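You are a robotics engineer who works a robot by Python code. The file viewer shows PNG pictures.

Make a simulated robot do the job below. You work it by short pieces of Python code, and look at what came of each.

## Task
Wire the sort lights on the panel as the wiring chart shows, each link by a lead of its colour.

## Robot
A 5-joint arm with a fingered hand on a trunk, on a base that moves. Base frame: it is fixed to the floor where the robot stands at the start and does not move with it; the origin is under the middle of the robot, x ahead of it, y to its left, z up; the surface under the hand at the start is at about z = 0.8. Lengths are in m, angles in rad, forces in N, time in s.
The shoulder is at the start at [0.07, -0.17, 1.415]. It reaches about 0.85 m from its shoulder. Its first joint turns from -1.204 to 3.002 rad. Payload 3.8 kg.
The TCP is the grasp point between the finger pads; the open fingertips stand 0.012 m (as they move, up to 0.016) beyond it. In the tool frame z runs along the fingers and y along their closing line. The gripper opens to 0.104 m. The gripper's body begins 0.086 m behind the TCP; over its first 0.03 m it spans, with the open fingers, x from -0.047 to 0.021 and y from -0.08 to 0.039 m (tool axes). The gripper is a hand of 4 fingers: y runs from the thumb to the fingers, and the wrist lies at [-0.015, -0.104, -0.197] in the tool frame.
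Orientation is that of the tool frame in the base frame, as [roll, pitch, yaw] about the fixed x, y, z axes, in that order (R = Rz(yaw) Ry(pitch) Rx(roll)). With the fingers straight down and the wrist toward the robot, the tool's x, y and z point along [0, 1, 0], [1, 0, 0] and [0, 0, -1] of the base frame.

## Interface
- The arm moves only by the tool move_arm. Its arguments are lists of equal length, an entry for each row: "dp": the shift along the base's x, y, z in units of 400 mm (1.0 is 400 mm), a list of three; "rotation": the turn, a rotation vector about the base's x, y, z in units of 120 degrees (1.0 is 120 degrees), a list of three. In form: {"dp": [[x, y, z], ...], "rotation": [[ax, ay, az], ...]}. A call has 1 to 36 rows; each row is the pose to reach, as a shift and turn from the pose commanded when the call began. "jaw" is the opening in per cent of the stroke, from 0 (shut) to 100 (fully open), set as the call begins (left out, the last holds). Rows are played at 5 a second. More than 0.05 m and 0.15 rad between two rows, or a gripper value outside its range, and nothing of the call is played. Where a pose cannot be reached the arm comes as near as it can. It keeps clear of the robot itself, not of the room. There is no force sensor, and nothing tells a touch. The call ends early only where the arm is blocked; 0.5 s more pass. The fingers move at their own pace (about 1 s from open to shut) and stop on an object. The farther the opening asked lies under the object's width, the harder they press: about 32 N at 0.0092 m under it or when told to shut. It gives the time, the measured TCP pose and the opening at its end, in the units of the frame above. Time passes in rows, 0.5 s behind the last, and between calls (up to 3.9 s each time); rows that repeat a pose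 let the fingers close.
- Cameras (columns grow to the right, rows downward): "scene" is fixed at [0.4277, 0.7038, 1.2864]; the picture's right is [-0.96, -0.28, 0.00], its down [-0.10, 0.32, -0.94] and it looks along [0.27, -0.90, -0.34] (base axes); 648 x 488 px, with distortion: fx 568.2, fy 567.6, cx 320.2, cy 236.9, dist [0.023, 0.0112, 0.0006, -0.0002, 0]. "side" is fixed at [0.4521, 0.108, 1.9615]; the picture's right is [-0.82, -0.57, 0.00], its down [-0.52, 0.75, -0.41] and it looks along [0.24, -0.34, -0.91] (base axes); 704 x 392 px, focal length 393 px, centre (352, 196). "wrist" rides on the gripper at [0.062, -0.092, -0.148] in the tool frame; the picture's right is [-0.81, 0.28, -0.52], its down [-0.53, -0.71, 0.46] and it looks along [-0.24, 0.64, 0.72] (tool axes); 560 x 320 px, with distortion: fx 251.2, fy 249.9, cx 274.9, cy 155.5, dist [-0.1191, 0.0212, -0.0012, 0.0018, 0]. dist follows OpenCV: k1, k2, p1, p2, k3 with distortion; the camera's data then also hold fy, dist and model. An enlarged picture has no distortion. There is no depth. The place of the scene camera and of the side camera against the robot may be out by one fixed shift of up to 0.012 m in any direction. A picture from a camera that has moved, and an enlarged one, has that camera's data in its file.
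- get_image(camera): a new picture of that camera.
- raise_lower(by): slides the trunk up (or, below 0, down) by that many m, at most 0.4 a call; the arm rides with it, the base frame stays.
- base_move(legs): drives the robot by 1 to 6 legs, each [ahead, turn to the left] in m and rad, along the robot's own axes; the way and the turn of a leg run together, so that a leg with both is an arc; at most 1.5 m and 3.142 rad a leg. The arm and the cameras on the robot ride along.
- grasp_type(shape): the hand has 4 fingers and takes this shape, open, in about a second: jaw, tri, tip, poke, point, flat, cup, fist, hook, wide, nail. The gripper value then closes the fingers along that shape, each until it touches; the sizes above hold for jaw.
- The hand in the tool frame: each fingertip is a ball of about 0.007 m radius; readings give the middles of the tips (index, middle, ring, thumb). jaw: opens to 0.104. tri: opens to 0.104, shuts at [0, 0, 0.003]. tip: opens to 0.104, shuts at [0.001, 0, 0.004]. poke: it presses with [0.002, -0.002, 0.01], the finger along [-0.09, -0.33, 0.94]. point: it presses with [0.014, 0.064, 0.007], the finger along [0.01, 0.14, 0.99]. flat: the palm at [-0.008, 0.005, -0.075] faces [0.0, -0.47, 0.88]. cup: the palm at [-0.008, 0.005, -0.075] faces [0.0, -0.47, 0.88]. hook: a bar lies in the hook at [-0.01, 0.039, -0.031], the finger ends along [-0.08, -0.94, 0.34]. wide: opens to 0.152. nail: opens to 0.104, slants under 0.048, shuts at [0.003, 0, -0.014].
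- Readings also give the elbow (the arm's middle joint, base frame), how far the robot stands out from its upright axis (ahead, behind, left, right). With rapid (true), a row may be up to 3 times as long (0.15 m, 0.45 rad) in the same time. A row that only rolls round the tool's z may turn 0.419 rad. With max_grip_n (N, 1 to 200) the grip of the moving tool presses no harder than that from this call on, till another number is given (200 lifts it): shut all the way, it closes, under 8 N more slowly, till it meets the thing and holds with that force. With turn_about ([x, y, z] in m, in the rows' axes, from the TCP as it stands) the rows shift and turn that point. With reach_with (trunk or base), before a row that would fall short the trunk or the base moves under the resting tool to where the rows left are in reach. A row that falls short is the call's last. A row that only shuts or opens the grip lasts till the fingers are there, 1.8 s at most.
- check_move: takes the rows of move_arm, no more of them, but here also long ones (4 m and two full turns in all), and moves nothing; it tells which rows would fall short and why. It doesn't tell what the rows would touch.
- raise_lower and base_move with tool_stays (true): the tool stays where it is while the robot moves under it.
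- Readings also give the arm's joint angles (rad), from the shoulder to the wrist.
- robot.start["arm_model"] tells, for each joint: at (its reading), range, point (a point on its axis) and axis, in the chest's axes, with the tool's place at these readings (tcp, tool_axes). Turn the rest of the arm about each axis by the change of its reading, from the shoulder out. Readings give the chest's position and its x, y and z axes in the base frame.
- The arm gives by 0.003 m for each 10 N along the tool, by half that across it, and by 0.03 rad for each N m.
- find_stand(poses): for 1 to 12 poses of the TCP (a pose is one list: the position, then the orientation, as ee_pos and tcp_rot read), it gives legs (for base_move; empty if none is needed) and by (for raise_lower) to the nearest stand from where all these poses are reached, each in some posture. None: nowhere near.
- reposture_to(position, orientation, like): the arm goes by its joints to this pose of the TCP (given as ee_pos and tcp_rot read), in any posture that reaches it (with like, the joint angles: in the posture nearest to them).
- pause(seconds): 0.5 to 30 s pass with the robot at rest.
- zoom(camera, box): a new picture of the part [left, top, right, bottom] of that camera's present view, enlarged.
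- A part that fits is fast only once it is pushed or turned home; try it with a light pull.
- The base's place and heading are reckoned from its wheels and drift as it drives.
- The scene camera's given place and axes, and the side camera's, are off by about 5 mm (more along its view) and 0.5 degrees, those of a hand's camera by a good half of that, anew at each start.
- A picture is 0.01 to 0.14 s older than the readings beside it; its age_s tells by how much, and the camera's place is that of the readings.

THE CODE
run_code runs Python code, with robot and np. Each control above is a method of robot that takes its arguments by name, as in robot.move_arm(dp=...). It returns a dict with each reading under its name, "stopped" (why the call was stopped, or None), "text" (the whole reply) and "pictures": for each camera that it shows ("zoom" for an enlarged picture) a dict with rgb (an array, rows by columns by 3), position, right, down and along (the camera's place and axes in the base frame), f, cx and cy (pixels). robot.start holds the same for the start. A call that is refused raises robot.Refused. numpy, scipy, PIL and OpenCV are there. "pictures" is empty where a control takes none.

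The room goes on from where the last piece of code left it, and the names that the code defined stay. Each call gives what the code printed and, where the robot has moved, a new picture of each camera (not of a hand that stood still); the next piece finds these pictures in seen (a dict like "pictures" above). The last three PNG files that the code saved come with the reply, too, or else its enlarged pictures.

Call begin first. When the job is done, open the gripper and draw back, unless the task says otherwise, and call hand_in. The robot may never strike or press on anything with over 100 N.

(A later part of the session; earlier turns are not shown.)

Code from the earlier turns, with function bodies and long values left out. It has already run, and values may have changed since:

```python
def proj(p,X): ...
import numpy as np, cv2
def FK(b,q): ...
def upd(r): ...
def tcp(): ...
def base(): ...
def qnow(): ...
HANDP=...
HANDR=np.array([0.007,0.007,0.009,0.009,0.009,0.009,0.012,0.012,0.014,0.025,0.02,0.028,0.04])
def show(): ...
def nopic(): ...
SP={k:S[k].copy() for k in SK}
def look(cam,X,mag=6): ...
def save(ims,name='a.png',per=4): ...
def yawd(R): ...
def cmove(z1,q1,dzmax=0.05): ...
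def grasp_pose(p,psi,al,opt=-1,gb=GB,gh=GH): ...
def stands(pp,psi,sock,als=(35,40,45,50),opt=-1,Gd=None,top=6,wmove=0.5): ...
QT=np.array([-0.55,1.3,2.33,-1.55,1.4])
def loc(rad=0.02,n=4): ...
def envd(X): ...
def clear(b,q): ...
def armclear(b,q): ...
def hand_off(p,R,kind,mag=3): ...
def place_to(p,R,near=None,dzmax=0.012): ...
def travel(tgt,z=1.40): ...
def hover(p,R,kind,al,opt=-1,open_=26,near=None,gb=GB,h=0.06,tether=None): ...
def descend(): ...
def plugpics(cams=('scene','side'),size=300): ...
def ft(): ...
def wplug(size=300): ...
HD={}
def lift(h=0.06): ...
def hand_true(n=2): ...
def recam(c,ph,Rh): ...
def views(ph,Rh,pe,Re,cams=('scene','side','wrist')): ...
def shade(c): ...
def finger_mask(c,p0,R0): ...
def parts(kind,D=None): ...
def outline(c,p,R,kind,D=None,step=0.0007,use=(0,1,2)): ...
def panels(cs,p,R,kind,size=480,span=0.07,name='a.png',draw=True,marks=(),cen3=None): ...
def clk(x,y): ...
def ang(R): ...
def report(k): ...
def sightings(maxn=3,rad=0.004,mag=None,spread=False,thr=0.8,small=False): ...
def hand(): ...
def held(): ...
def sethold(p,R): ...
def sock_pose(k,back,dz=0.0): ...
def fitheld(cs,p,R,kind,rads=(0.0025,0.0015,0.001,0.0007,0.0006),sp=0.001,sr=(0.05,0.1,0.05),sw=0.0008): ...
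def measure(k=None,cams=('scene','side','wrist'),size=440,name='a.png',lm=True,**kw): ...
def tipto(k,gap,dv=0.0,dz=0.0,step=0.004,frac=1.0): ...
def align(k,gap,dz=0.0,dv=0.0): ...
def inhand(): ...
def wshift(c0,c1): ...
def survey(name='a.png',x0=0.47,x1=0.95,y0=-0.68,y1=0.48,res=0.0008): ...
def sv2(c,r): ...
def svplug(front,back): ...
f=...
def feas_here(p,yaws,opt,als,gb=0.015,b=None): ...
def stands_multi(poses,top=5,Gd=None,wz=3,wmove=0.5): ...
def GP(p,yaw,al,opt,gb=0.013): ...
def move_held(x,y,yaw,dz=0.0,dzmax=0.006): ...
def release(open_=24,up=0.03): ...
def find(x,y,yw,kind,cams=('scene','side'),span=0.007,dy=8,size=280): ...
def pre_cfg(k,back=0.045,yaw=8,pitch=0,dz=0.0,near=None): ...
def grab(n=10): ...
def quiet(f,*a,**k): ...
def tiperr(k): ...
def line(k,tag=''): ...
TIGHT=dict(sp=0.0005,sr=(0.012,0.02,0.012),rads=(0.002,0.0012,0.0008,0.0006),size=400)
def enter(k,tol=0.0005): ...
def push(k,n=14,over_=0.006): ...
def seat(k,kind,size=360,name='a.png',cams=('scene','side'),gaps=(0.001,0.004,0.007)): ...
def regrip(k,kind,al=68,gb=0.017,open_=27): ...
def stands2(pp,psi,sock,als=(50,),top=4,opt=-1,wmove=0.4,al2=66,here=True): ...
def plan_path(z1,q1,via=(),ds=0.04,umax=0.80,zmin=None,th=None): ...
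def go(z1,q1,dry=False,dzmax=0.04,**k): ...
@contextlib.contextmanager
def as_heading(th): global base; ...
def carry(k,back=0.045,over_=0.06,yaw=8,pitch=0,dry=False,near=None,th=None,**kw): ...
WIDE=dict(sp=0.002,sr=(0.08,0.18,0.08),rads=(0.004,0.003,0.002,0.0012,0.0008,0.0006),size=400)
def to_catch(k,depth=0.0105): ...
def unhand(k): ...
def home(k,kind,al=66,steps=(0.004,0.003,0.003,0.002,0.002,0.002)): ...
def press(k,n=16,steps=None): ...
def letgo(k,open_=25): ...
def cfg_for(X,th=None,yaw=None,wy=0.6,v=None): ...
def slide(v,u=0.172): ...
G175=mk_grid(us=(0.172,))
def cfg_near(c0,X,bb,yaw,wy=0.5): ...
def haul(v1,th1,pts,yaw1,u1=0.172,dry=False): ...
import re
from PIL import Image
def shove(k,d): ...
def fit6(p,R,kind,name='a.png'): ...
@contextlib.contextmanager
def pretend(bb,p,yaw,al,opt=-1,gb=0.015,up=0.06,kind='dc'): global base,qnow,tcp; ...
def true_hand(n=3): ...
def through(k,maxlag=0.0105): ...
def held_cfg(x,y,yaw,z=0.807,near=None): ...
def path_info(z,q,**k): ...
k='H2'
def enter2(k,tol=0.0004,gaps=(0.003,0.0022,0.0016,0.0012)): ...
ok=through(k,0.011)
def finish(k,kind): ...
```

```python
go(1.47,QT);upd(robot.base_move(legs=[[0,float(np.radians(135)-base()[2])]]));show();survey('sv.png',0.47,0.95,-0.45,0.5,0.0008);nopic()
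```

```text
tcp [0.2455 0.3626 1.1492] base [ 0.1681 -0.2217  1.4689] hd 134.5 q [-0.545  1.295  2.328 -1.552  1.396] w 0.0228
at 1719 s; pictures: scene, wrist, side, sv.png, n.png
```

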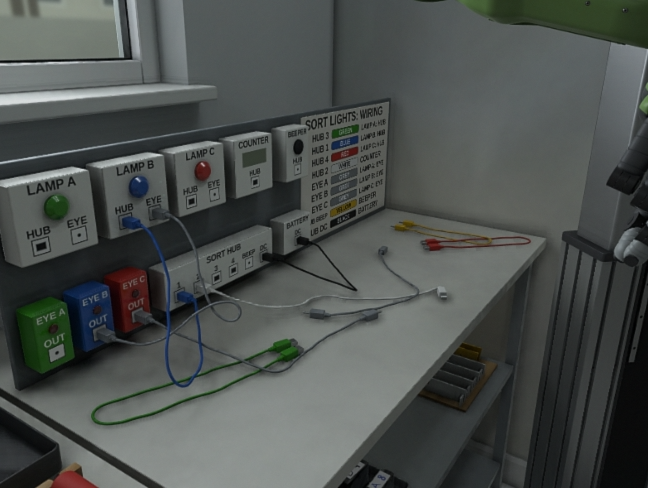

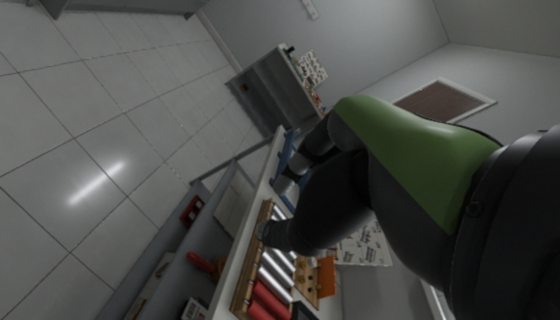

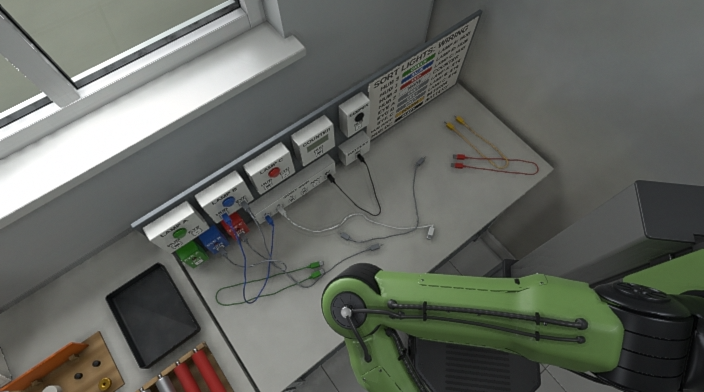

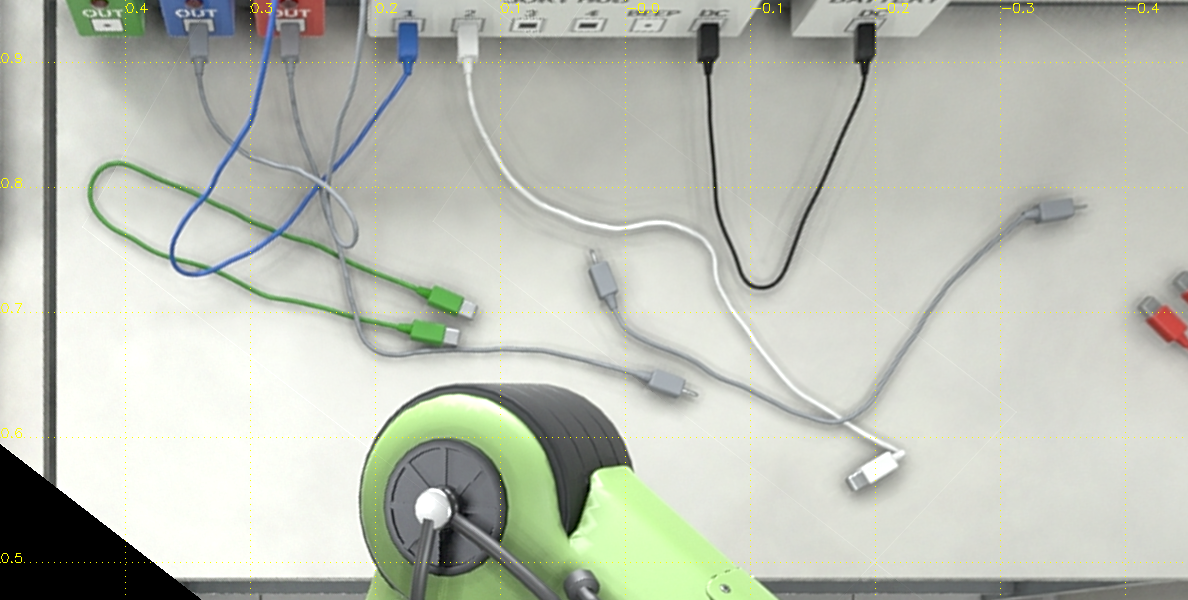

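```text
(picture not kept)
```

```python
cA=look('scene',np.array([0.79,0.28,0.92]),2.0);cB=look('side',np.array([0.79,0.28,0.92]),3.2)
def bluemask(c):
    a=c['rgb'].astype(float);return ((a[...,2]>1.5*a[...,0]+8)&(a[...,2]>1.15*a[...,1])).astype(np.uint8)
G=np.stack(np.meshgrid(np.arange(0.66,0.868,0.002),np.arange(0.15,0.42,0.002),np.arange(0.80,1.03,0.002),indexing='ij'),-1).reshape(-1,3)
keep=np.ones(len(G),bool)
for c in(cA,cB):
    m=bluemask(c);uv=np.round(proj(c,G)).astype(int);ok=(uv[:,0]>=0)&(uv[:,0]<m.shape[1])&(uv[:,1]>=0)&(uv[:,1]<m.shape[0]);v=np.zeros(len(G),bool);v[ok]=m[uv[ok,1],uv[ok,0]]>0;keep&=v
BL=G[keep];print(len(BL))
import matplotlib
matplotlib.use('Agg');import matplotlib.pyplot as plt
f,ax=plt.subplots(1,3,figsize=(13,4.5));ax[0].scatter(-BL[:,1],BL[:,0],c=BL[:,2],s=4);ax[1].scatter(-BL[:,1],BL[:,2],c=BL[:,0],s=4);ax[2].scatter(BL[:,0],BL[:,2],c=BL[:,1],s=4)
for a in ax: a.set_aspect('equal');a.grid()
f.savefig('a.png',dpi=80);save([Image.fromarray(cA['rgb']),Image.fromarray(cB['rgb'])],'b.png',2) if False else None;nopic()
```

```text
3994
Traceback (most recent call last):
  File "code169", line 9, in <module>
    import matplotlib
ModuleNotFoundError: No module named 'matplotlib'
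at 1719 s; pictures: 3122_zoom.png, 3123_zoom.png
```

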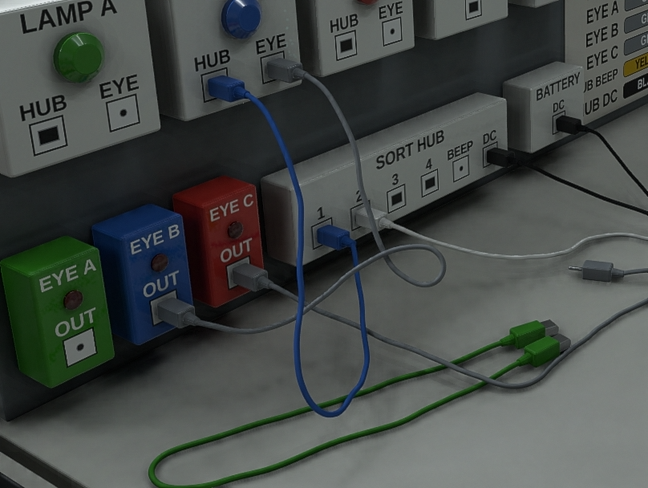

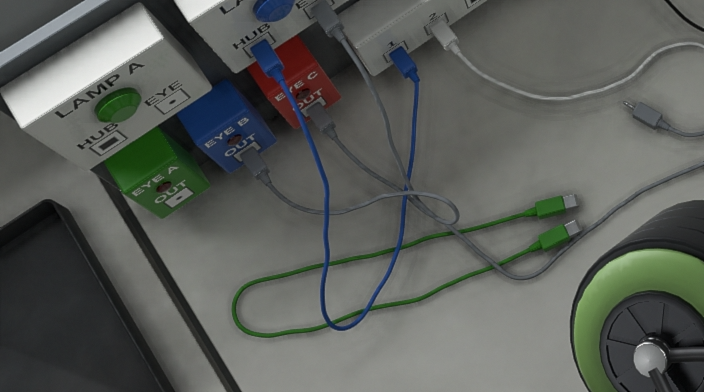

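```python
def plot3(sets,name='a.png',u=(0.62,0.93),v=(0.1,0.5),z=(0.79,1.08),res=0.0008):
    W=int((v[1]-v[0])/res);Hu=int((u[1]-u[0])/res);Hz=int((z[1]-z[0])/res)
    A=np.full((Hu,W,3),255,np.uint8);B=np.full((Hz,W,3),255,np.uint8);C=np.full((Hz,Hu,3),255,np.uint8)
    fa=lambda p:(int((v[1]-p[1])/res),int((u[1]-p[0])/res));fb=lambda p:(int((v[1]-p[1])/res),int((z[1]-p[2])/res));fc=lambda p:(int((p[0]-u[0])/res),int((z[1]-p[2])/res))
    for g in np.arange(-0.7,1.3,0.05):
        for im,f,i,j in((A,fa,1,0),(B,fb,1,2),(C,fc,0,2)):
            p=np.zeros(3);p[i]=g;x=f(p)[0];cv2.line(im,(x,0),(x,im.shape[0]),(220,220,220));cv2.putText(im,'%.2f'%g,(x,10),0,0.35,(0,0,0))
            p=np.zeros(3);p[j]=g;y=f(p)[1];cv2.line(im,(0,y),(im.shape[1],y),(220,220,220));cv2.putText(im,'%.2f'%g,(0,y),0,0.35,(0,0,0))
    for P,r,col in sets:
        for p,rr in zip(P,np.broadcast_to(r,len(P))):
            for im,f in((A,fa),(B,fb),(C,fc)): cv2.circle(im,f(p),max(1,int(rr/res)),col,1)
    H=max(Hu,Hz);pad=lambda a:np.pad(a,((0,H-a.shape[0]),(0,6),(0,0)))
    Image.fromarray(np.hstack([pad(A),pad(B),pad(C)])).save(name)
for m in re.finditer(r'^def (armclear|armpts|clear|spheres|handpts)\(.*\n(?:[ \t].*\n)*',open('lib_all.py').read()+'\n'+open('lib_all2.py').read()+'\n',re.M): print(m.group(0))
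plot3([(BL[::3],0.0005,(0,0,255))]);nopic()
```

```text
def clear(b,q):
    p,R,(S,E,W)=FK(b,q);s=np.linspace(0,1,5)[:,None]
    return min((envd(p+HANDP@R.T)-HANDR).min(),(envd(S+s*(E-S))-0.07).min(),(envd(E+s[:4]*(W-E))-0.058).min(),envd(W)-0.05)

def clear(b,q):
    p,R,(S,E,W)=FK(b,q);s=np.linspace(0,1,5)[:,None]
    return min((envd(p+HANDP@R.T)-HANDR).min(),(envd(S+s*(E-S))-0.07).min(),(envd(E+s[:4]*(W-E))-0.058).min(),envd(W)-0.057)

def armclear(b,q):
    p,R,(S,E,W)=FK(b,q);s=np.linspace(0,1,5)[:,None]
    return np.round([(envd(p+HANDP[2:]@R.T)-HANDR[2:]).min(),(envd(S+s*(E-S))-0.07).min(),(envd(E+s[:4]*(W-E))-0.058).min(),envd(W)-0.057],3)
at 1719 s; pictures: a.png, n.png
```

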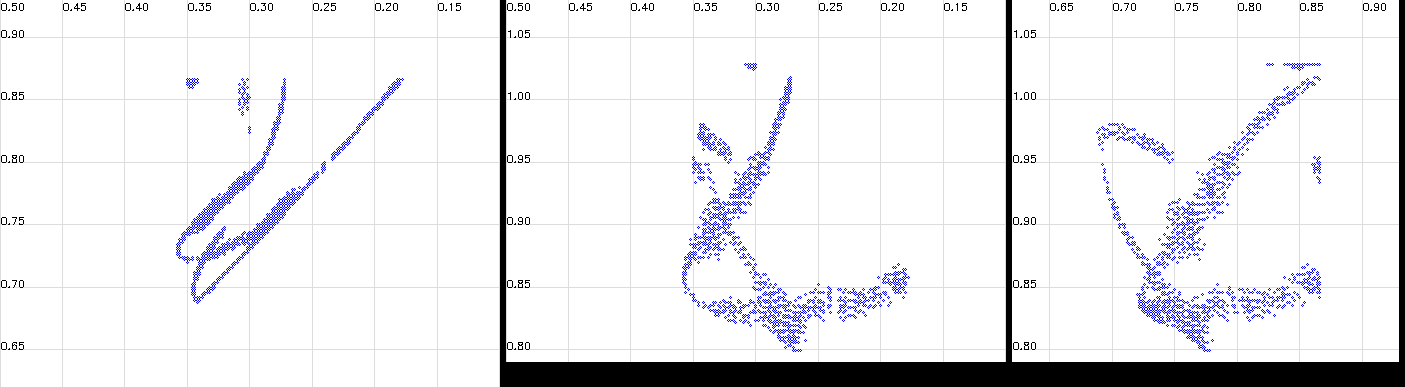

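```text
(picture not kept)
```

```python
def poly(P,n=12): P=np.array(P,float);return np.concatenate([a+(b-a)*np.linspace(0,1,n,endpoint=False)[:,None] for a,b in zip(P[:-1],P[1:])])
BLUE=poly([(0.867,0.272,1.015),(0.835,0.277,0.997),(0.80,0.29,0.96),(0.76,0.33,0.90),(0.735,0.356,0.86),(0.722,0.345,0.838),(0.75,0.29,0.83),(0.80,0.245,0.835),(0.867,0.18,0.857)])
print(np.c_[HANDP,HANDR].round(3))
ims=[]
for al in(45,66):
    gp,gR=grasp_pose(SP['EA']-[0.002,0,0],0,np.radians(al),-1,0.016,0.001);H_=gp+HANDP@gR.T;Wp=gp+gR@[-0.015,-0.104,-0.197]
    d=np.linalg.norm(H_[:,None]-BLUE[None],axis=2).min(1)-HANDR;print(al,d.round(3),np.linalg.norm(BLUE-Wp,axis=1).min()-0.057)
    plot3([(BLUE,0.002,(0,0,255)),(H_,HANDR,(0,130,0)),([Wp],0.057,(130,0,0))],name='a.png');ims.append(np.array(Image.open('a.png')))
Image.fromarray(np.vstack(ims)).save('a.png')
```

```text
[[ 0.     0.014  0.004  0.007]
 [ 0.    -0.014  0.003  0.007]
 [ 0.     0.04  -0.03   0.009]
 [ 0.    -0.035 -0.035  0.009]
 [-0.03   0.01  -0.033  0.009]
 [-0.03   0.035 -0.035  0.009]
 [-0.035  0.03  -0.085  0.012]
 [ 0.012  0.03  -0.085  0.012]
 [ 0.01  -0.04  -0.08   0.014]
 [ 0.01  -0.06  -0.13   0.025]
 [-0.04  -0.05  -0.13   0.02 ]
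 [ 0.062 -0.092 -0.148  0.028]
 [-0.015 -0.071 -0.153  0.04 ]]
45 [0.156 0.142 0.148 0.101 0.141 0.157 0.133 0.109 0.057 0.016 0.052 0.004 0.009] 0.009648947185283495
66 [ 0.156  0.142  0.143  0.097  0.129  0.145  0.114  0.096  0.049 -0.008  0.03   0.003 -0.009] 0.014207300564295165
at 1719 s; pictures: a.png
```

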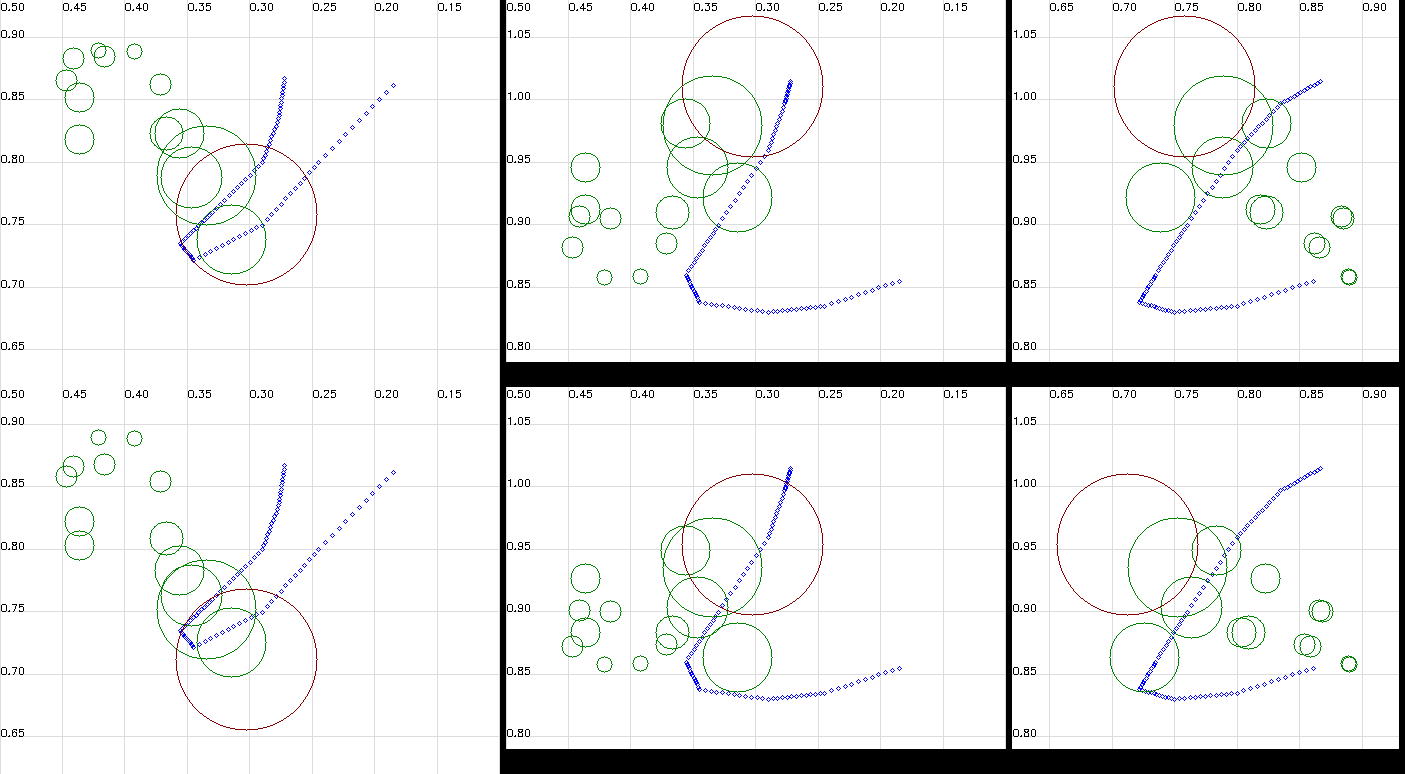

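```python
p,R,ims=find(0.783,-0.361,-84,'jack');save(ims,'a.png',4);pg,Rg=p.copy(),R.copy()
stands_multi([[GP(pg,yawd(Rg),al,-1,0.015) for al in (52,)]])
for v_ in(-0.22,-0.15):
  for th in(55,60,65,70):
    print(v_,th,end=' ');feas_here(pg,[yawd(Rg)],-1,[48,52,56],b=np.array([0.168,v_,np.radians(th)]))
nopic()
```

```text
plug [ 0.7827 -0.3556  0.807 ] -81.4 [0.74, 0.7]
0.27 stand 0.18 -0.21 105 [['1.42a m0.32 e0.86']]
0.32 stand 0.18 -0.21 100 [['1.41a m0.28 e1.04']]
0.32 stand 0.18 -0.24 100 [['1.42a m0.35 e1.01']]
0.35 stand 0.18 -0.27 100 [['1.42a m0.42 e0.98']]
0.35 stand 0.18 -0.24 105 [['1.43a m0.40 e0.81']]
-0.22 55   -81 1.21a      |1.18a      |1.16a      
-0.22 60   -81 1.25a      |1.23a      |1.20a      
-0.22 65   -81 1.28a      |1.26a      |1.24a      
-0.22 70   -81 1.31a      |1.29a      |1.28a      
-0.15 55   -81 1.26a      |1.24a      |1.22a      
-0.15 60   -81 1.28a      |1.27a      |1.25a      
-0.15 65   -81 1.31a      |1.29a      |1.27a      
-0.15 70   -81 1.32a      |1.31a      |1.29a
at 1719 s; pictures: a.png, n.png
```

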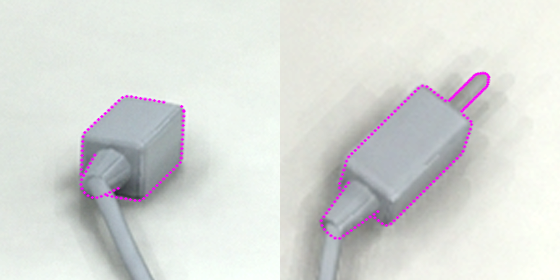

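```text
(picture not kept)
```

```python
PTS=[(0.72,-0.28,0.95),(0.68,-0.10,1.04),(0.65,0.12,1.04),(0.64,0.32,1.0),(0.70,0.425,0.97)]
b=base()
for th in(75,85):
    print(th,end=' ');feas_here(pg,[yawd(Rg)],-1,[48,52,56],b=np.array([b[0],b[1],np.radians(th)]))
with pretend((b[0],b[1],80),pg,yawd(Rg),52,kind='jack'):
    print(base(),qnow());haul(0.11,62,PTS,0,dry=True)
upd(robot.base_move(legs=[[0,float(np.radians(80)-base()[2])]]));loc(0.02);loc(0.004,3)
save(hover(pg,Rg,'jack',52),'a.png',3);show();p_,R_=tcp();print('cam',p_+R_@[0.062,-0.092,-0.148]);nopic()
```

```text
75   -81 1.34a      |1.32a      |1.30a      
85   -81 1.38a      |1.36a      |1.35a      
[ 0.1681 -0.2217  1.3963  1.4027] [-0.8181  0.8843  1.4678 -1.3856  1.3578]
clear 0.062 miss 0.003
[[  0.76  -0.32   0.9  -79.74  -1.09  -0.63   1.42  -0.86   0.87   1.55  -1.46   1.38]
 [  0.71  -0.21   0.98 -75.94  -5.03   0.09   1.47  -0.92   0.85   1.81  -1.77   1.41]
 [  0.68  -0.08   1.04 -57.03 -18.71 -19.26   1.47  -1.05   0.92   2.04  -1.9    1.04]
 [  0.66   0.07   1.04 -53.4  -16.75 -24.15   1.47  -1.06   0.9    2.12  -1.9    0.97]
 [  0.65   0.22   1.02 -51.1   15.32 -10.     1.45  -0.69   0.93   2.28  -1.7    0.96]
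 [  0.66   0.36   0.99   1.34  11.08   2.49   1.37  -0.37   0.74   2.25  -1.03  -0.06]]
[ 0.7   0.42  0.97  4.01  2.88  8.45  1.33 -0.07  0.42  2.06 -0.89 -0.51]
loc (20, 21, 0.06) shift [-3.4  8.1 -0.2] [-0.22 -0.08  0.77]
loc (14, 14, 0.04) shift [ 0.1 -0.1 -0.3] [-0.19 -0.09  0.02]
pick cfg 1.349 [-0.8297  0.8651  1.4356 -1.3609  1.3791] [0.021 0.265 0.145 0.088]
off [-1.2234 -1.5146 -0.2889] [0.79] (array([-0.5,  0.5,  0.3]), array([-0.15, -0.36,  0.07]))
tcp [ 0.7796 -0.338   0.834 ] base [ 0.168  -0.221   1.3691] hd 81.7 q [-0.834  0.869  1.443 -1.37   1.386] w 0.025
cam [ 0.6651 -0.1987  0.8752]
at 1745 s; pictures: scene, wrist, side, a.png, n.png
```

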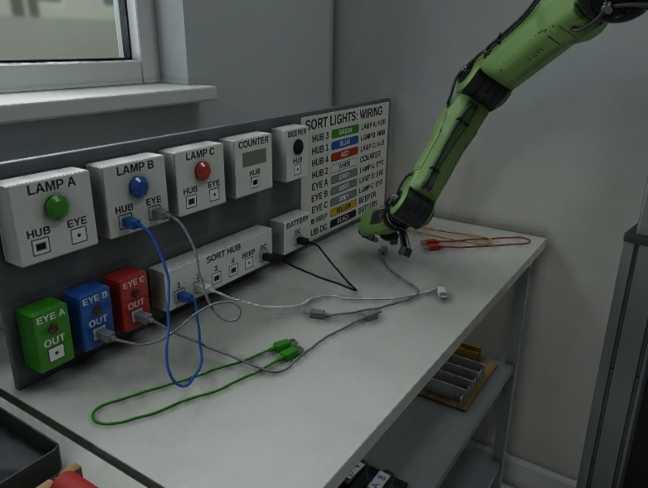

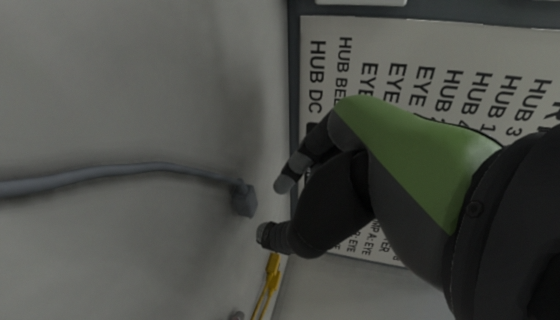

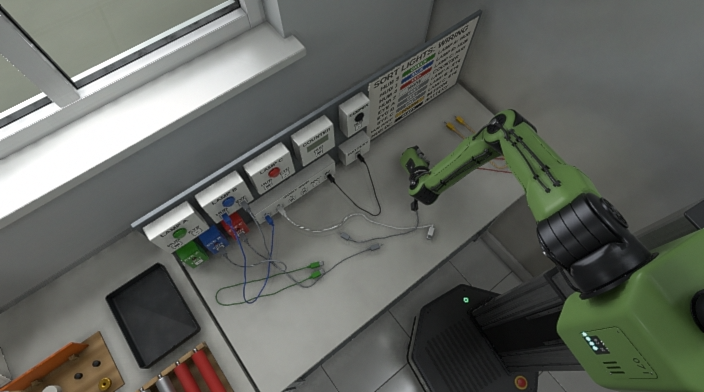

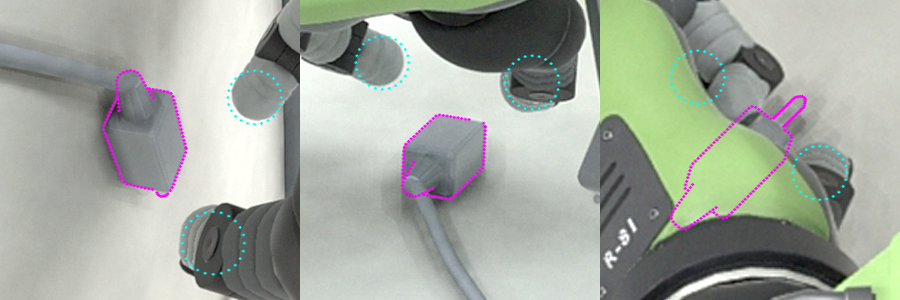

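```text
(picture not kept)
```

```python
descend();grab(11);lift(0.08);show()
ok=haul(-0.04,89,[(0.73,-0.28,0.96),(0.69,-0.10,1.03),(0.66,0.14,1.04)],-40);print(ok,ft());show();nopic()
```

```text
down (array([ 1.2, -0.9, -0.7]), array([-0.15, -0.36,  0.07]))
w 10.1 index [ 0.9 10.4  3.5] thumb [  0.2 -14.2   3. ]
tcp [ 0.7835 -0.3379  0.8895] base [ 0.1683 -0.2218  1.4227] hd 81.7 q [-0.84   0.876  1.447 -1.374  1.389] w 0.01
True w 9.9 index [ 0.9 10.4  3.5] thumb [  0.2 -14.2   3. ]
tcp [0.6614 0.1418 1.0404] base [ 0.1714 -0.0391  1.4512] hd 89.1 q [-0.799  1.107  2.26  -1.737  1.162] w 0.0099
at 1775 s; pictures: scene, wrist, side, n.png
```

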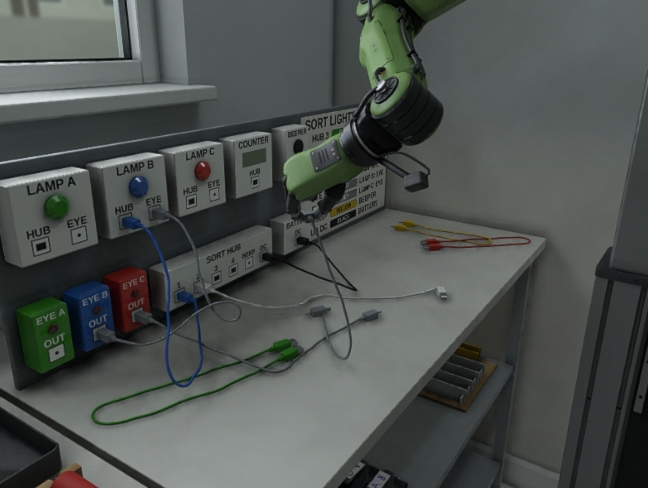

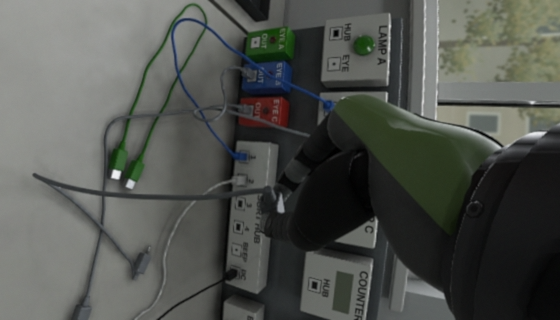

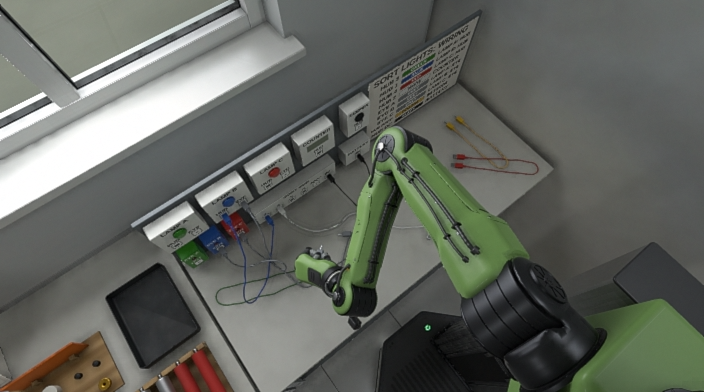

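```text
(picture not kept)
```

```python
k='EA';stands(np.array([0.70,0.40,0.807]),0.0,'EA',als=(46,),Gd=G175,top=4)
ok=haul(0.10,63,[(0.64,0.30,1.02),(0.66,0.40,0.99),(0.72,0.425,0.975)],-5);print(ok,ft());show()
if loc(0.02): loc(0.005,3)
HD['off']=np.zeros(3);measure(None,**WIDE);print(held()[0],ang(held()[1]));nopic()
```

```text
1.58 al 46 stand 0.17 0.03 80 | pick z 1.15 q [-0.17  0.82  2.13 -1.24  0.  ] | plug z 1.16 q [-0.86  1.91  1.55 -0.49  1.27] drift 1.0
1.86 al 46 stand 0.17 0.18 55 | pick z 1.23 q [-0.21  0.33  2.07 -0.9  -0.66] | plug z 1.06 q [-0.7   2.25  1.81 -0.4   1.3 ] drift 0.9
1.93 al 46 stand 0.17 -0.03 90 | pick z 1.17 q [-0.25  0.98  1.99 -1.19  0.26] | plug z 1.19 q [-0.91  1.8   1.39 -0.45  1.3 ] drift 1.5
1.95 al 46 stand 0.17 0.12 70 | pick z 1.15 q [-0.26  0.77  2.27 -1.2  -0.1 ] | plug z 1.15 q [-0.74  1.88  1.72 -0.51  1.09] drift 1.1
2.09 al 46 stand 0.17 -0.04 89 (here) | pick z 1.17 q [-0.17  0.91  1.97 -1.19  0.16] | plug z 1.18 q [-0.96  1.89  1.37 -0.44  1.39] drift 1.3
True w 8.9 index [ 1.6 10.1  4.7] thumb [  0.7 -14.3   2. ]
tcp [0.7216 0.426  0.9773] base [0.172  0.1017 1.3108] hd 62.9 q [-0.01   0.469  2.054 -0.965 -0.508] w 0.0089
loc (3, 3, 0.02) shift [ 0.6 -2.4 -0.6] [-0.07 -0.15 -0.11]
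loc (3, 3, 0.02) shift [ 0.   0.2 -0.5] [-0.07 -0.15 -0.06]
landmarks (6, 6, 0.02) off [ 0.2  0.4 -0.6] [-0.12 -0.14 -0.07]
moved in hand [-0.3  0.2 -1. ] [-2.8 -1.6 -0.8] ['68/75(pin 12)', '70/113(pin 37)', '78/86(pin 0)'] wrist off [ 0.1 -0.1 -0.2]
[0.7386 0.4245 0.9712] yaw 2.2 nose-up 0.9 roll 3.5
at 1815 s; pictures: scene, wrist, side, a.png, n.png
```

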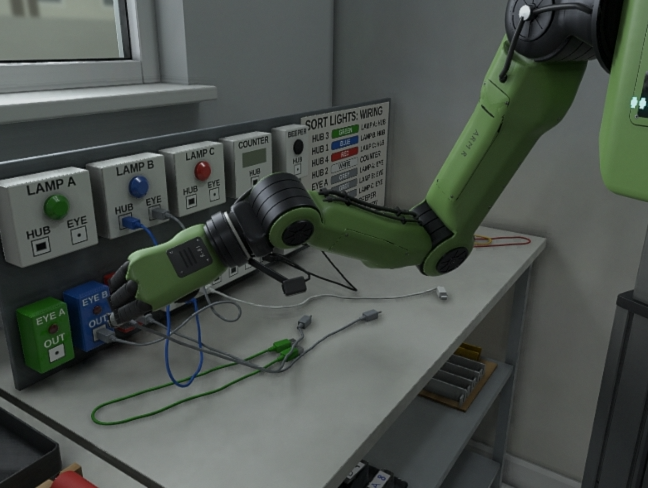

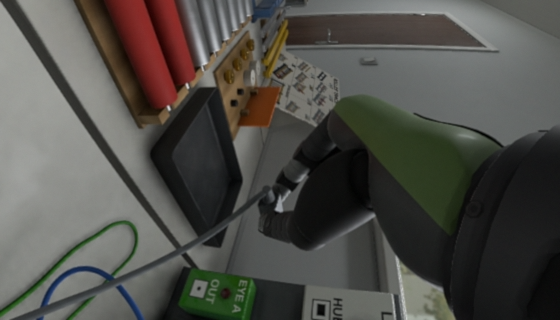

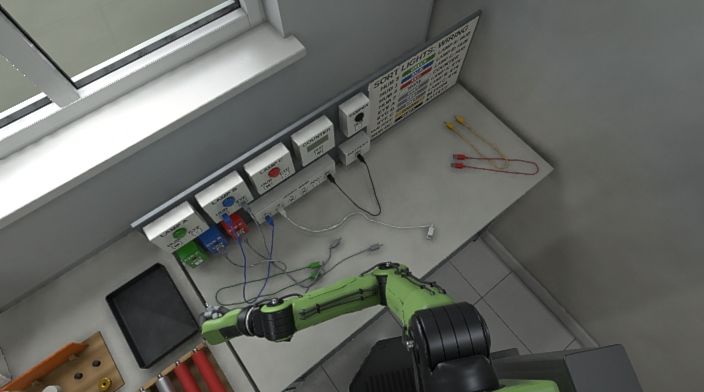

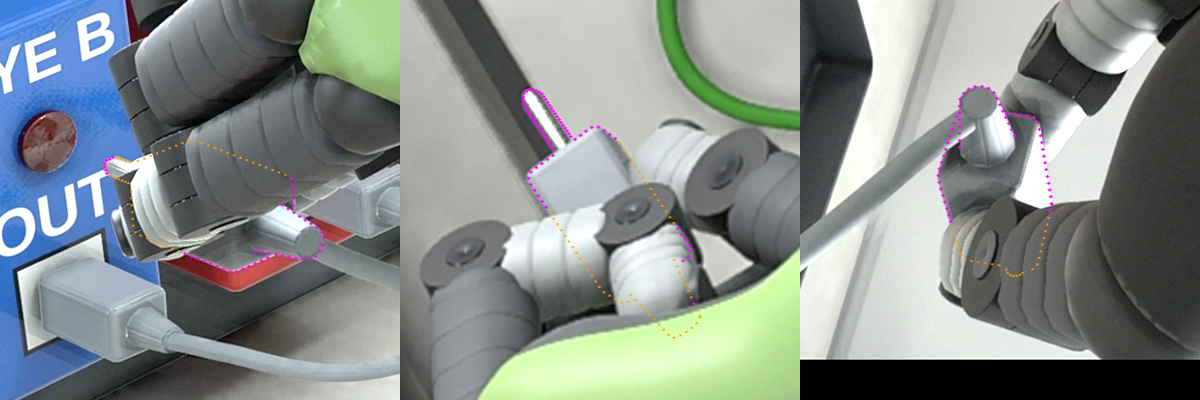

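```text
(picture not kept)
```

```python
a=look('scene',np.array([0.70,0.17,0.82]),3.0)['rgb'];b_=look('side',np.array([0.70,0.17,0.82]),4.5)['rgb']
Image.fromarray(a).save('a.png');Image.fromarray(b_).save('b.png')
z,q=pre_cfg(k,0.045,6,4);print(z,q);path_info(z+0.04,q,via=[(0.78,0.425,0.94)]);nopic()
```

```text
1.0298702172651635 [-0.5659  2.1154  1.9373 -0.5853  1.0967]
clear 0.048
[0.735 0.424 0.969] yaw 0.5 nose-up -0.5 roll 10.8 [ 1.28 -0.02  0.56  2.06 -0.89 -0.32]
[0.749 0.424 0.96 ] yaw 0.1 nose-up -1.8 roll 17.5 [ 1.25 -0.03  0.65  2.07 -0.82 -0.14]
[0.763 0.425 0.951] yaw 0.8 nose-up -3.1 roll 23.4 [ 1.21 -0.04  0.77  2.07 -0.74  0.05]
[0.776 0.425 0.942] yaw 2.4 nose-up -4.2 roll 28.3 [ 1.18 -0.05  0.89  2.06 -0.66  0.23]
[0.79  0.421 0.934] yaw 4.9 nose-up -4.4 roll 30.9 [ 1.14 -0.07  1.05  2.05 -0.58  0.42]
[0.804 0.417 0.926] yaw 8.0 nose-up -3.2 roll 30.1 [ 1.1  -0.11  1.26  2.03 -0.5   0.6 ]
[0.818 0.413 0.918] yaw 20.0 nose-up 10.8 roll -7.6 [ 1.07 -0.47  2.04  2.01 -0.51  0.75]
[0.832 0.409 0.91 ] yaw 13.0 nose-up 7.6 roll -4.4 [ 1.07 -0.53  2.09  1.98 -0.55  0.93]
[0.845 0.405 0.902] yaw 6.1 nose-up 3.9 roll 0.1 [ 1.07 -0.57  2.12  1.94 -0.59  1.1 ]
at 1815 s; pictures: a.png, b.png, n.png
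```

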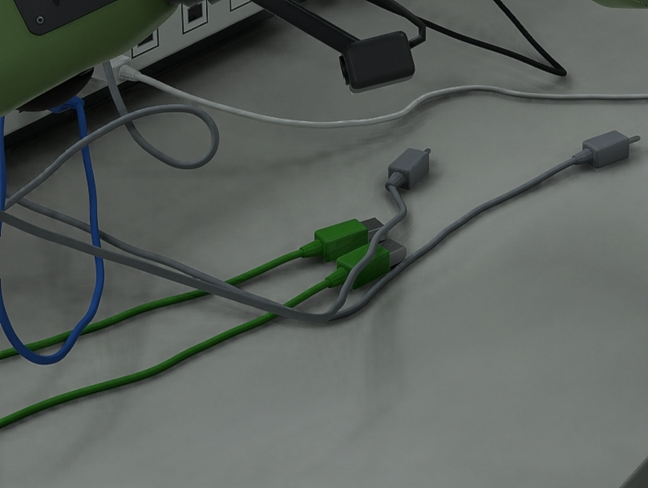

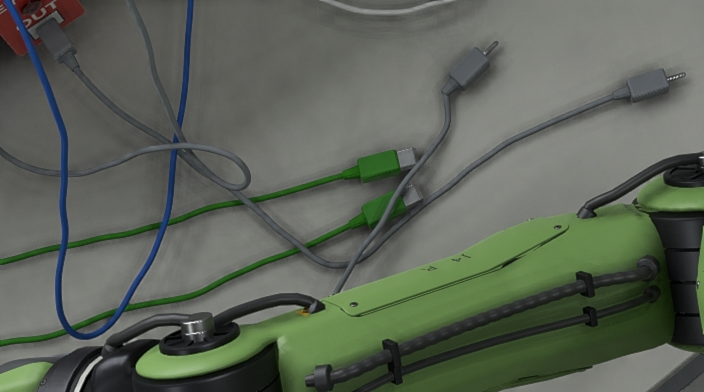

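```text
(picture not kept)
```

```python
def path_blue(cs,c0=None,B=None):
    b=base();B=BLUE if B is None else B;c0=np.r_[b[3],qnow()] if c0 is None else c0;prev=c0
    for c in cs:
        dm=1;cl=1
        for s in(0.33,0.66,1.0):
            cc=prev+(c[:6]-prev)*s;p,R,(S,E,W)=FK(np.r_[b[:3],cc[0]],cc[1:6]);H_=np.r_[p+HANDP@R.T,[W],[W+0.25*(E-W)],[W+0.5*(E-W)]]
            dm=min(dm,(np.linalg.norm(H_[:,None]-B[None],axis=2).min(1)-np.r_[HANDR,0.057,0.058,0.058]).min());cl=min(cl,clear(np.r_[b[:3],cc[0]],cc[1:6]))
        print(p.round(3),ang(R@HD['R']),np.round(c[:6],2),'cable %.3f clear %.3f'%(dm,cl));prev=c[:6]
b=base();c1=np.r_[z+0.1,q]
cm=cfg_near(c1,np.array([0.745,0.43,0.97]),b[:3],15);print(cm)
cs,cl,P,ce,lean=plan_path(cm[0],cm[1:]);path_blue(cs)
n=6;path_blue([cm+(np.r_[z+0.02,q]-cm)*(i+1)/n for i in range(n)],cm)
```

```text
[ 1.1327 -0.4909  2.1776  2.1422 -0.5283  1.1024]
[0.724 0.425 0.977] yaw 1.5 nose-up -0.8 roll 11.7 [ 1.29 -0.04  0.55  2.09 -0.89 -0.32] cable 0.106 clear 0.091
[0.726 0.425 0.976] yaw 2.4 nose-up -2.2 roll 18.9 [ 1.26 -0.07  0.64  2.13 -0.81 -0.13] cable 0.105 clear 0.092
[0.729 0.426 0.975] yaw 4.9 nose-up -2.9 roll 24.8 [ 1.23 -0.09  0.77  2.15 -0.72  0.05] cable 0.100 clear 0.093
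[0.732 0.426 0.974] yaw 8.8 nose-up -2.8 roll 28.5 [ 1.2  -0.12  0.92  2.17 -0.63  0.24] cable 0.094 clear 0.092
[0.734 0.427 0.974] yaw 13.6 nose-up -1.9 roll 29.0 [ 1.17 -0.15  1.12  2.18 -0.55  0.42] cable 0.090 clear 0.092
[0.737 0.427 0.973] yaw 19.2 nose-up 0.3 roll 24.3 [ 1.13 -0.19  1.4   2.18 -0.46  0.6 ] cable 0.087 clear 0.090
[0.74  0.428 0.972] yaw 27.1 nose-up 5.7 roll 0.6 [ 1.12 -0.36  1.95  2.17 -0.45  0.75] cable 0.085 clear 0.084
[0.742 0.429 0.971] yaw 23.6 nose-up 2.7 roll -2.5 [ 1.13 -0.45  2.11  2.16 -0.5   0.93] cable 0.096 clear 0.082
[0.745 0.43  0.97 ] yaw 18.6 nose-up -1.3 roll -0.6 [ 1.13 -0.49  2.18  2.14 -0.53  1.1 ] cable 0.099 clear 0.081
[0.762 0.428 0.955] yaw 16.5 nose-up -0.5 roll -0.5 [ 1.12 -0.5   2.17  2.11 -0.54  1.1 ] cable 0.083 clear 0.071
[0.779 0.425 0.941] yaw 14.4 nose-up 0.4 roll -0.3 [ 1.11 -0.52  2.16  2.07 -0.55  1.1 ] cable 0.069 clear 0.065
[0.796 0.421 0.926] yaw 12.4 nose-up 1.2 roll -0.2 [ 1.09 -0.53  2.15  2.04 -0.56  1.1 ] cable 0.058 clear 0.057
[0.812 0.416 0.911] yaw 10.3 nose-up 2.1 roll -0.1 [ 1.08 -0.54  2.14  2.01 -0.57  1.1 ] cable 0.043 clear 0.050
[0.829 0.411 0.897] yaw 8.2 nose-up 3.0 roll 0.0 [ 1.06 -0.55  2.13  1.97 -0.58  1.1 ] cable 0.028 clear 0.048
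[0.845 0.405 0.882] yaw 6.1 nose-up 3.9 roll 0.1 [ 1.05 -0.57  2.12  1.94 -0.59  1.1 ] cable 0.017 clear 0.048
at 1815 s; pictures: none, as the robot has not moved
```

```python
go(cm[0],cm[1:]);cmove(z+0.02,q,0.02);cmove(z,q,0.02);show();print(armclear(base(),qnow()),ft());r=measure(k,**WIDE);nopic()
```

```text
tcp [0.8475 0.4042 0.8637] base [0.1728 0.0997 1.0309] hd 62.7 q [-0.56   2.108  1.937 -0.581  1.091] w 0.0089
[0.052 0.171 0.136 0.127] w 8.9 index [2.4 8.9 3.9] thumb [  0.8 -12.3   2.1]
moved in hand [-1.6  1.4  1.7] [-0.4  0.8 -1.3] ['63/72(pin 33)', '94/100(pin 69)', '84/91(pin 0)'] wrist off [ 0.1  0.2 -0.1]
tip-socket (u,v,z) mm [-30.5   1.9   4.1] face [-44.4   0.7   3.3] yaw 4.8 nose-up 3.2 roll -0.1
at 1845 s; pictures: scene, wrist, side, a.png, n.png
```

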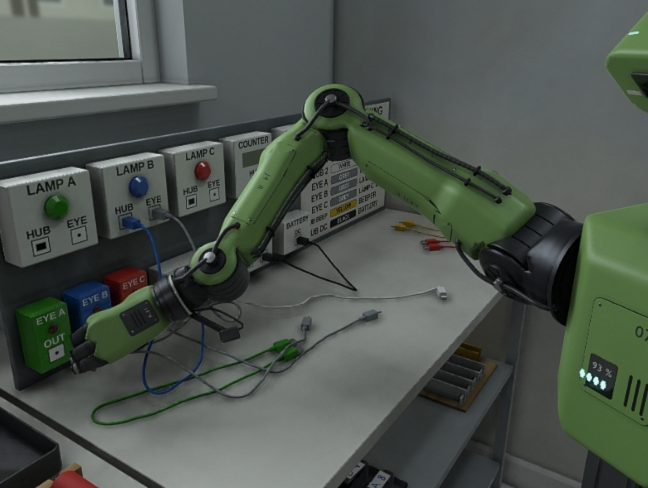

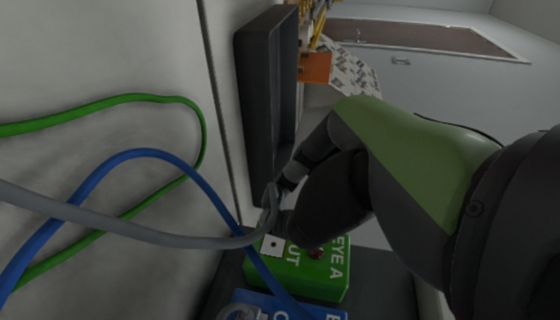

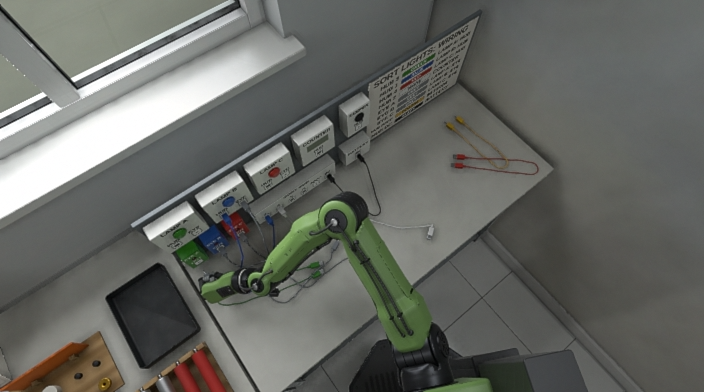

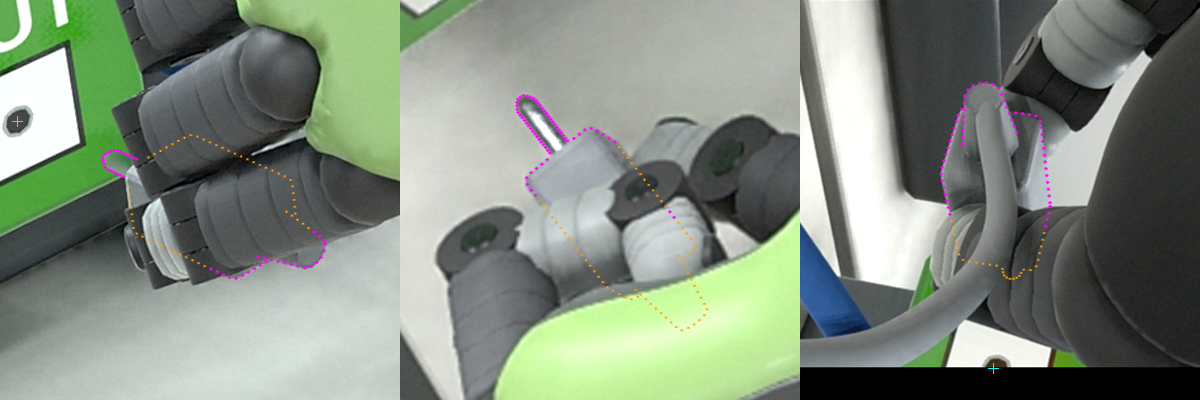

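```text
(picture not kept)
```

```python
align(k,0.007);r=measure(k,**TIGHT);tipto(k,0.004);r=measure(k,**TIGHT);print(armclear(base(),qnow()));nopic()
```

```text
moved in hand [0.2 0.6 0.3] [-0.3 -0.2  0.1] ['51/62(pin 10)', '78/98(pin 57)', '75/93(pin 0)'] wrist off [ 1.9 -0.3  0.1]
tip-socket (u,v,z) mm [-5.3  0.3  0.7] face [-19.3   0.    0.5] yaw 0.9 nose-up 0.7 roll -0.0
moved in hand [-0.5 -0.3  0.1] [0.3 0.5 0.1] ['47/58(pin 0)', '63/92(pin 46)', '77/95(pin 0)'] wrist off [-1.  -0.7 -0.6]
tip-socket (u,v,z) mm [-4.2 -0.5 -0.2] face [-18.2  -0.5  -0.2] yaw 0.1 nose-up 0.0 roll 0.9
[0.031 0.174 0.12  0.117]
at 1854 s; pictures: scene, wrist, side, a.png, n.png
```

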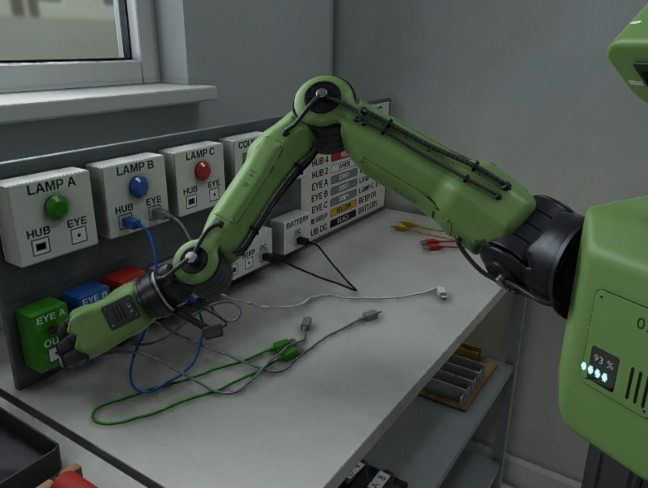

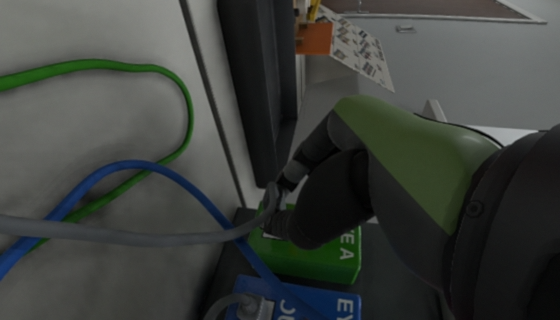

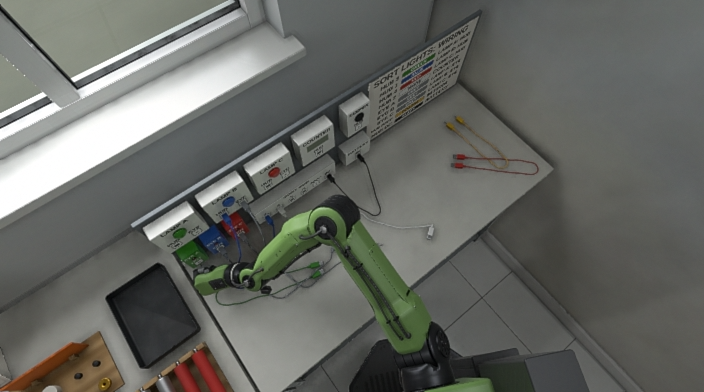

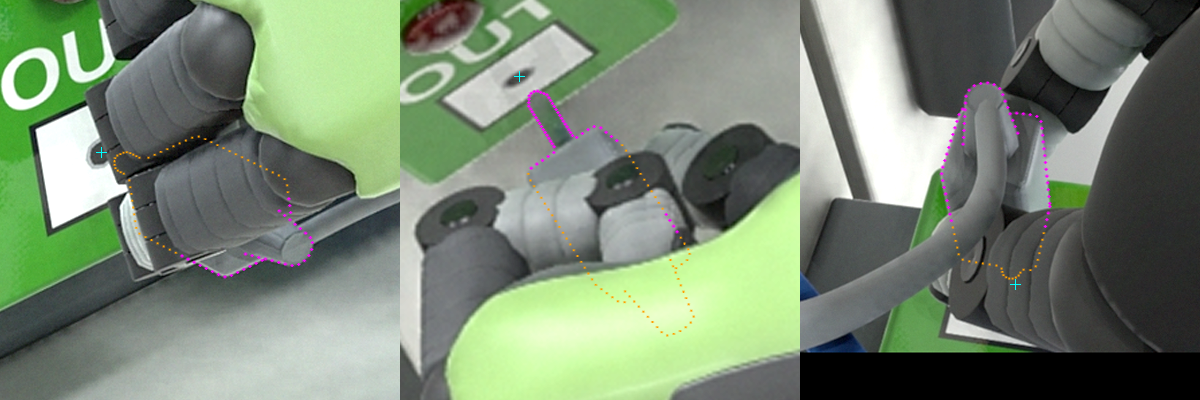

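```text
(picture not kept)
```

```python
ok=enter2(k,0.0004);print(ok,ft());nopic()
```

```text
near tip [-3.7 -0.9 -0.2] face -17.7 yaw -0.6 nose-up 0.7 roll 2.0 | [-0.5 -0.7 -0.4] [ 1.1 -0.7 -0.6] ['45/52(pin 0)', '66/91(pin 52)', '79/96(pin 0)']  
near tip [-4.1 -3.4 -1. ] face -18.1 yaw 0.2 nose-up 1.0 roll 1.3 | [ 0.4 -0.7  0.7] [ 0.4 -0.2 -0.9] ['18/35(pin 0)', '35/71(pin 32)', '76/92(pin 0)']  
near tip [-0.5  4.8  2.2] face -14.4 yaw 1.9 nose-up 1.8 roll 0.2 | [-0.3  0.9  0.2] [-0.8 -1.2  1.8] ['46/55(pin 0)', '59/76(pin 42)', '78/88(pin 0)']  
near tip [-0.3 -3.6  0.4] face -14.2 yaw 0.5 nose-up 5.0 roll 1.7 | [ 0.1 -0.   0.7] [ 0.1 -3.8 -0.5] ['16/40(pin 0)', '45/60(pin 35)', '79/94(pin 0)']  
not lined up
False w 8.9 index [2.4 8.9 3.9] thumb [  2.  -11.8   2.1]
at 1864 s; pictures: scene, wrist, side, a.png, n.png
```

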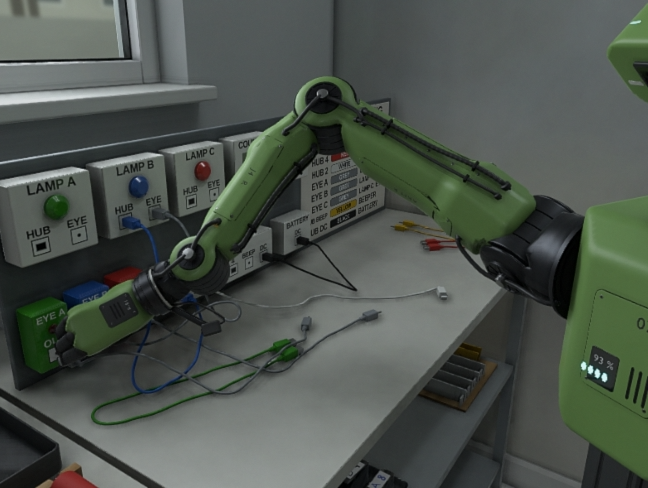

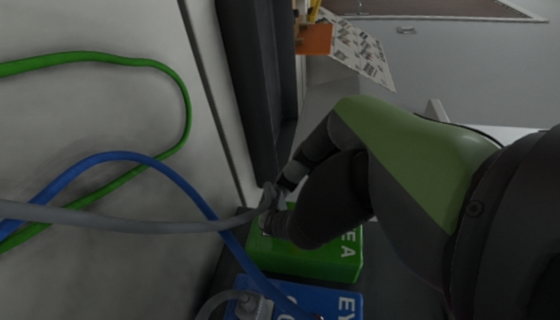

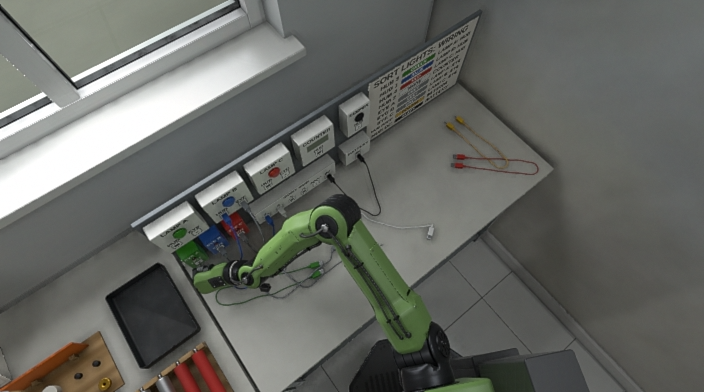

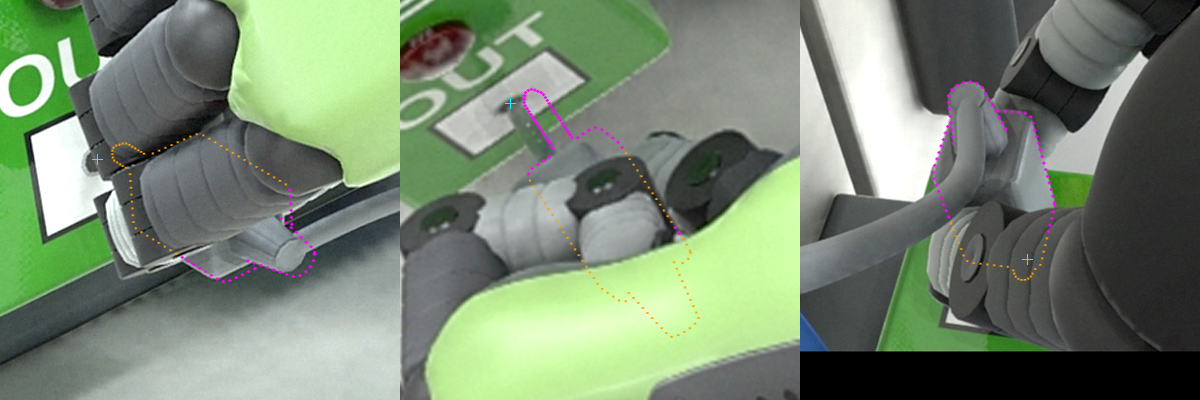

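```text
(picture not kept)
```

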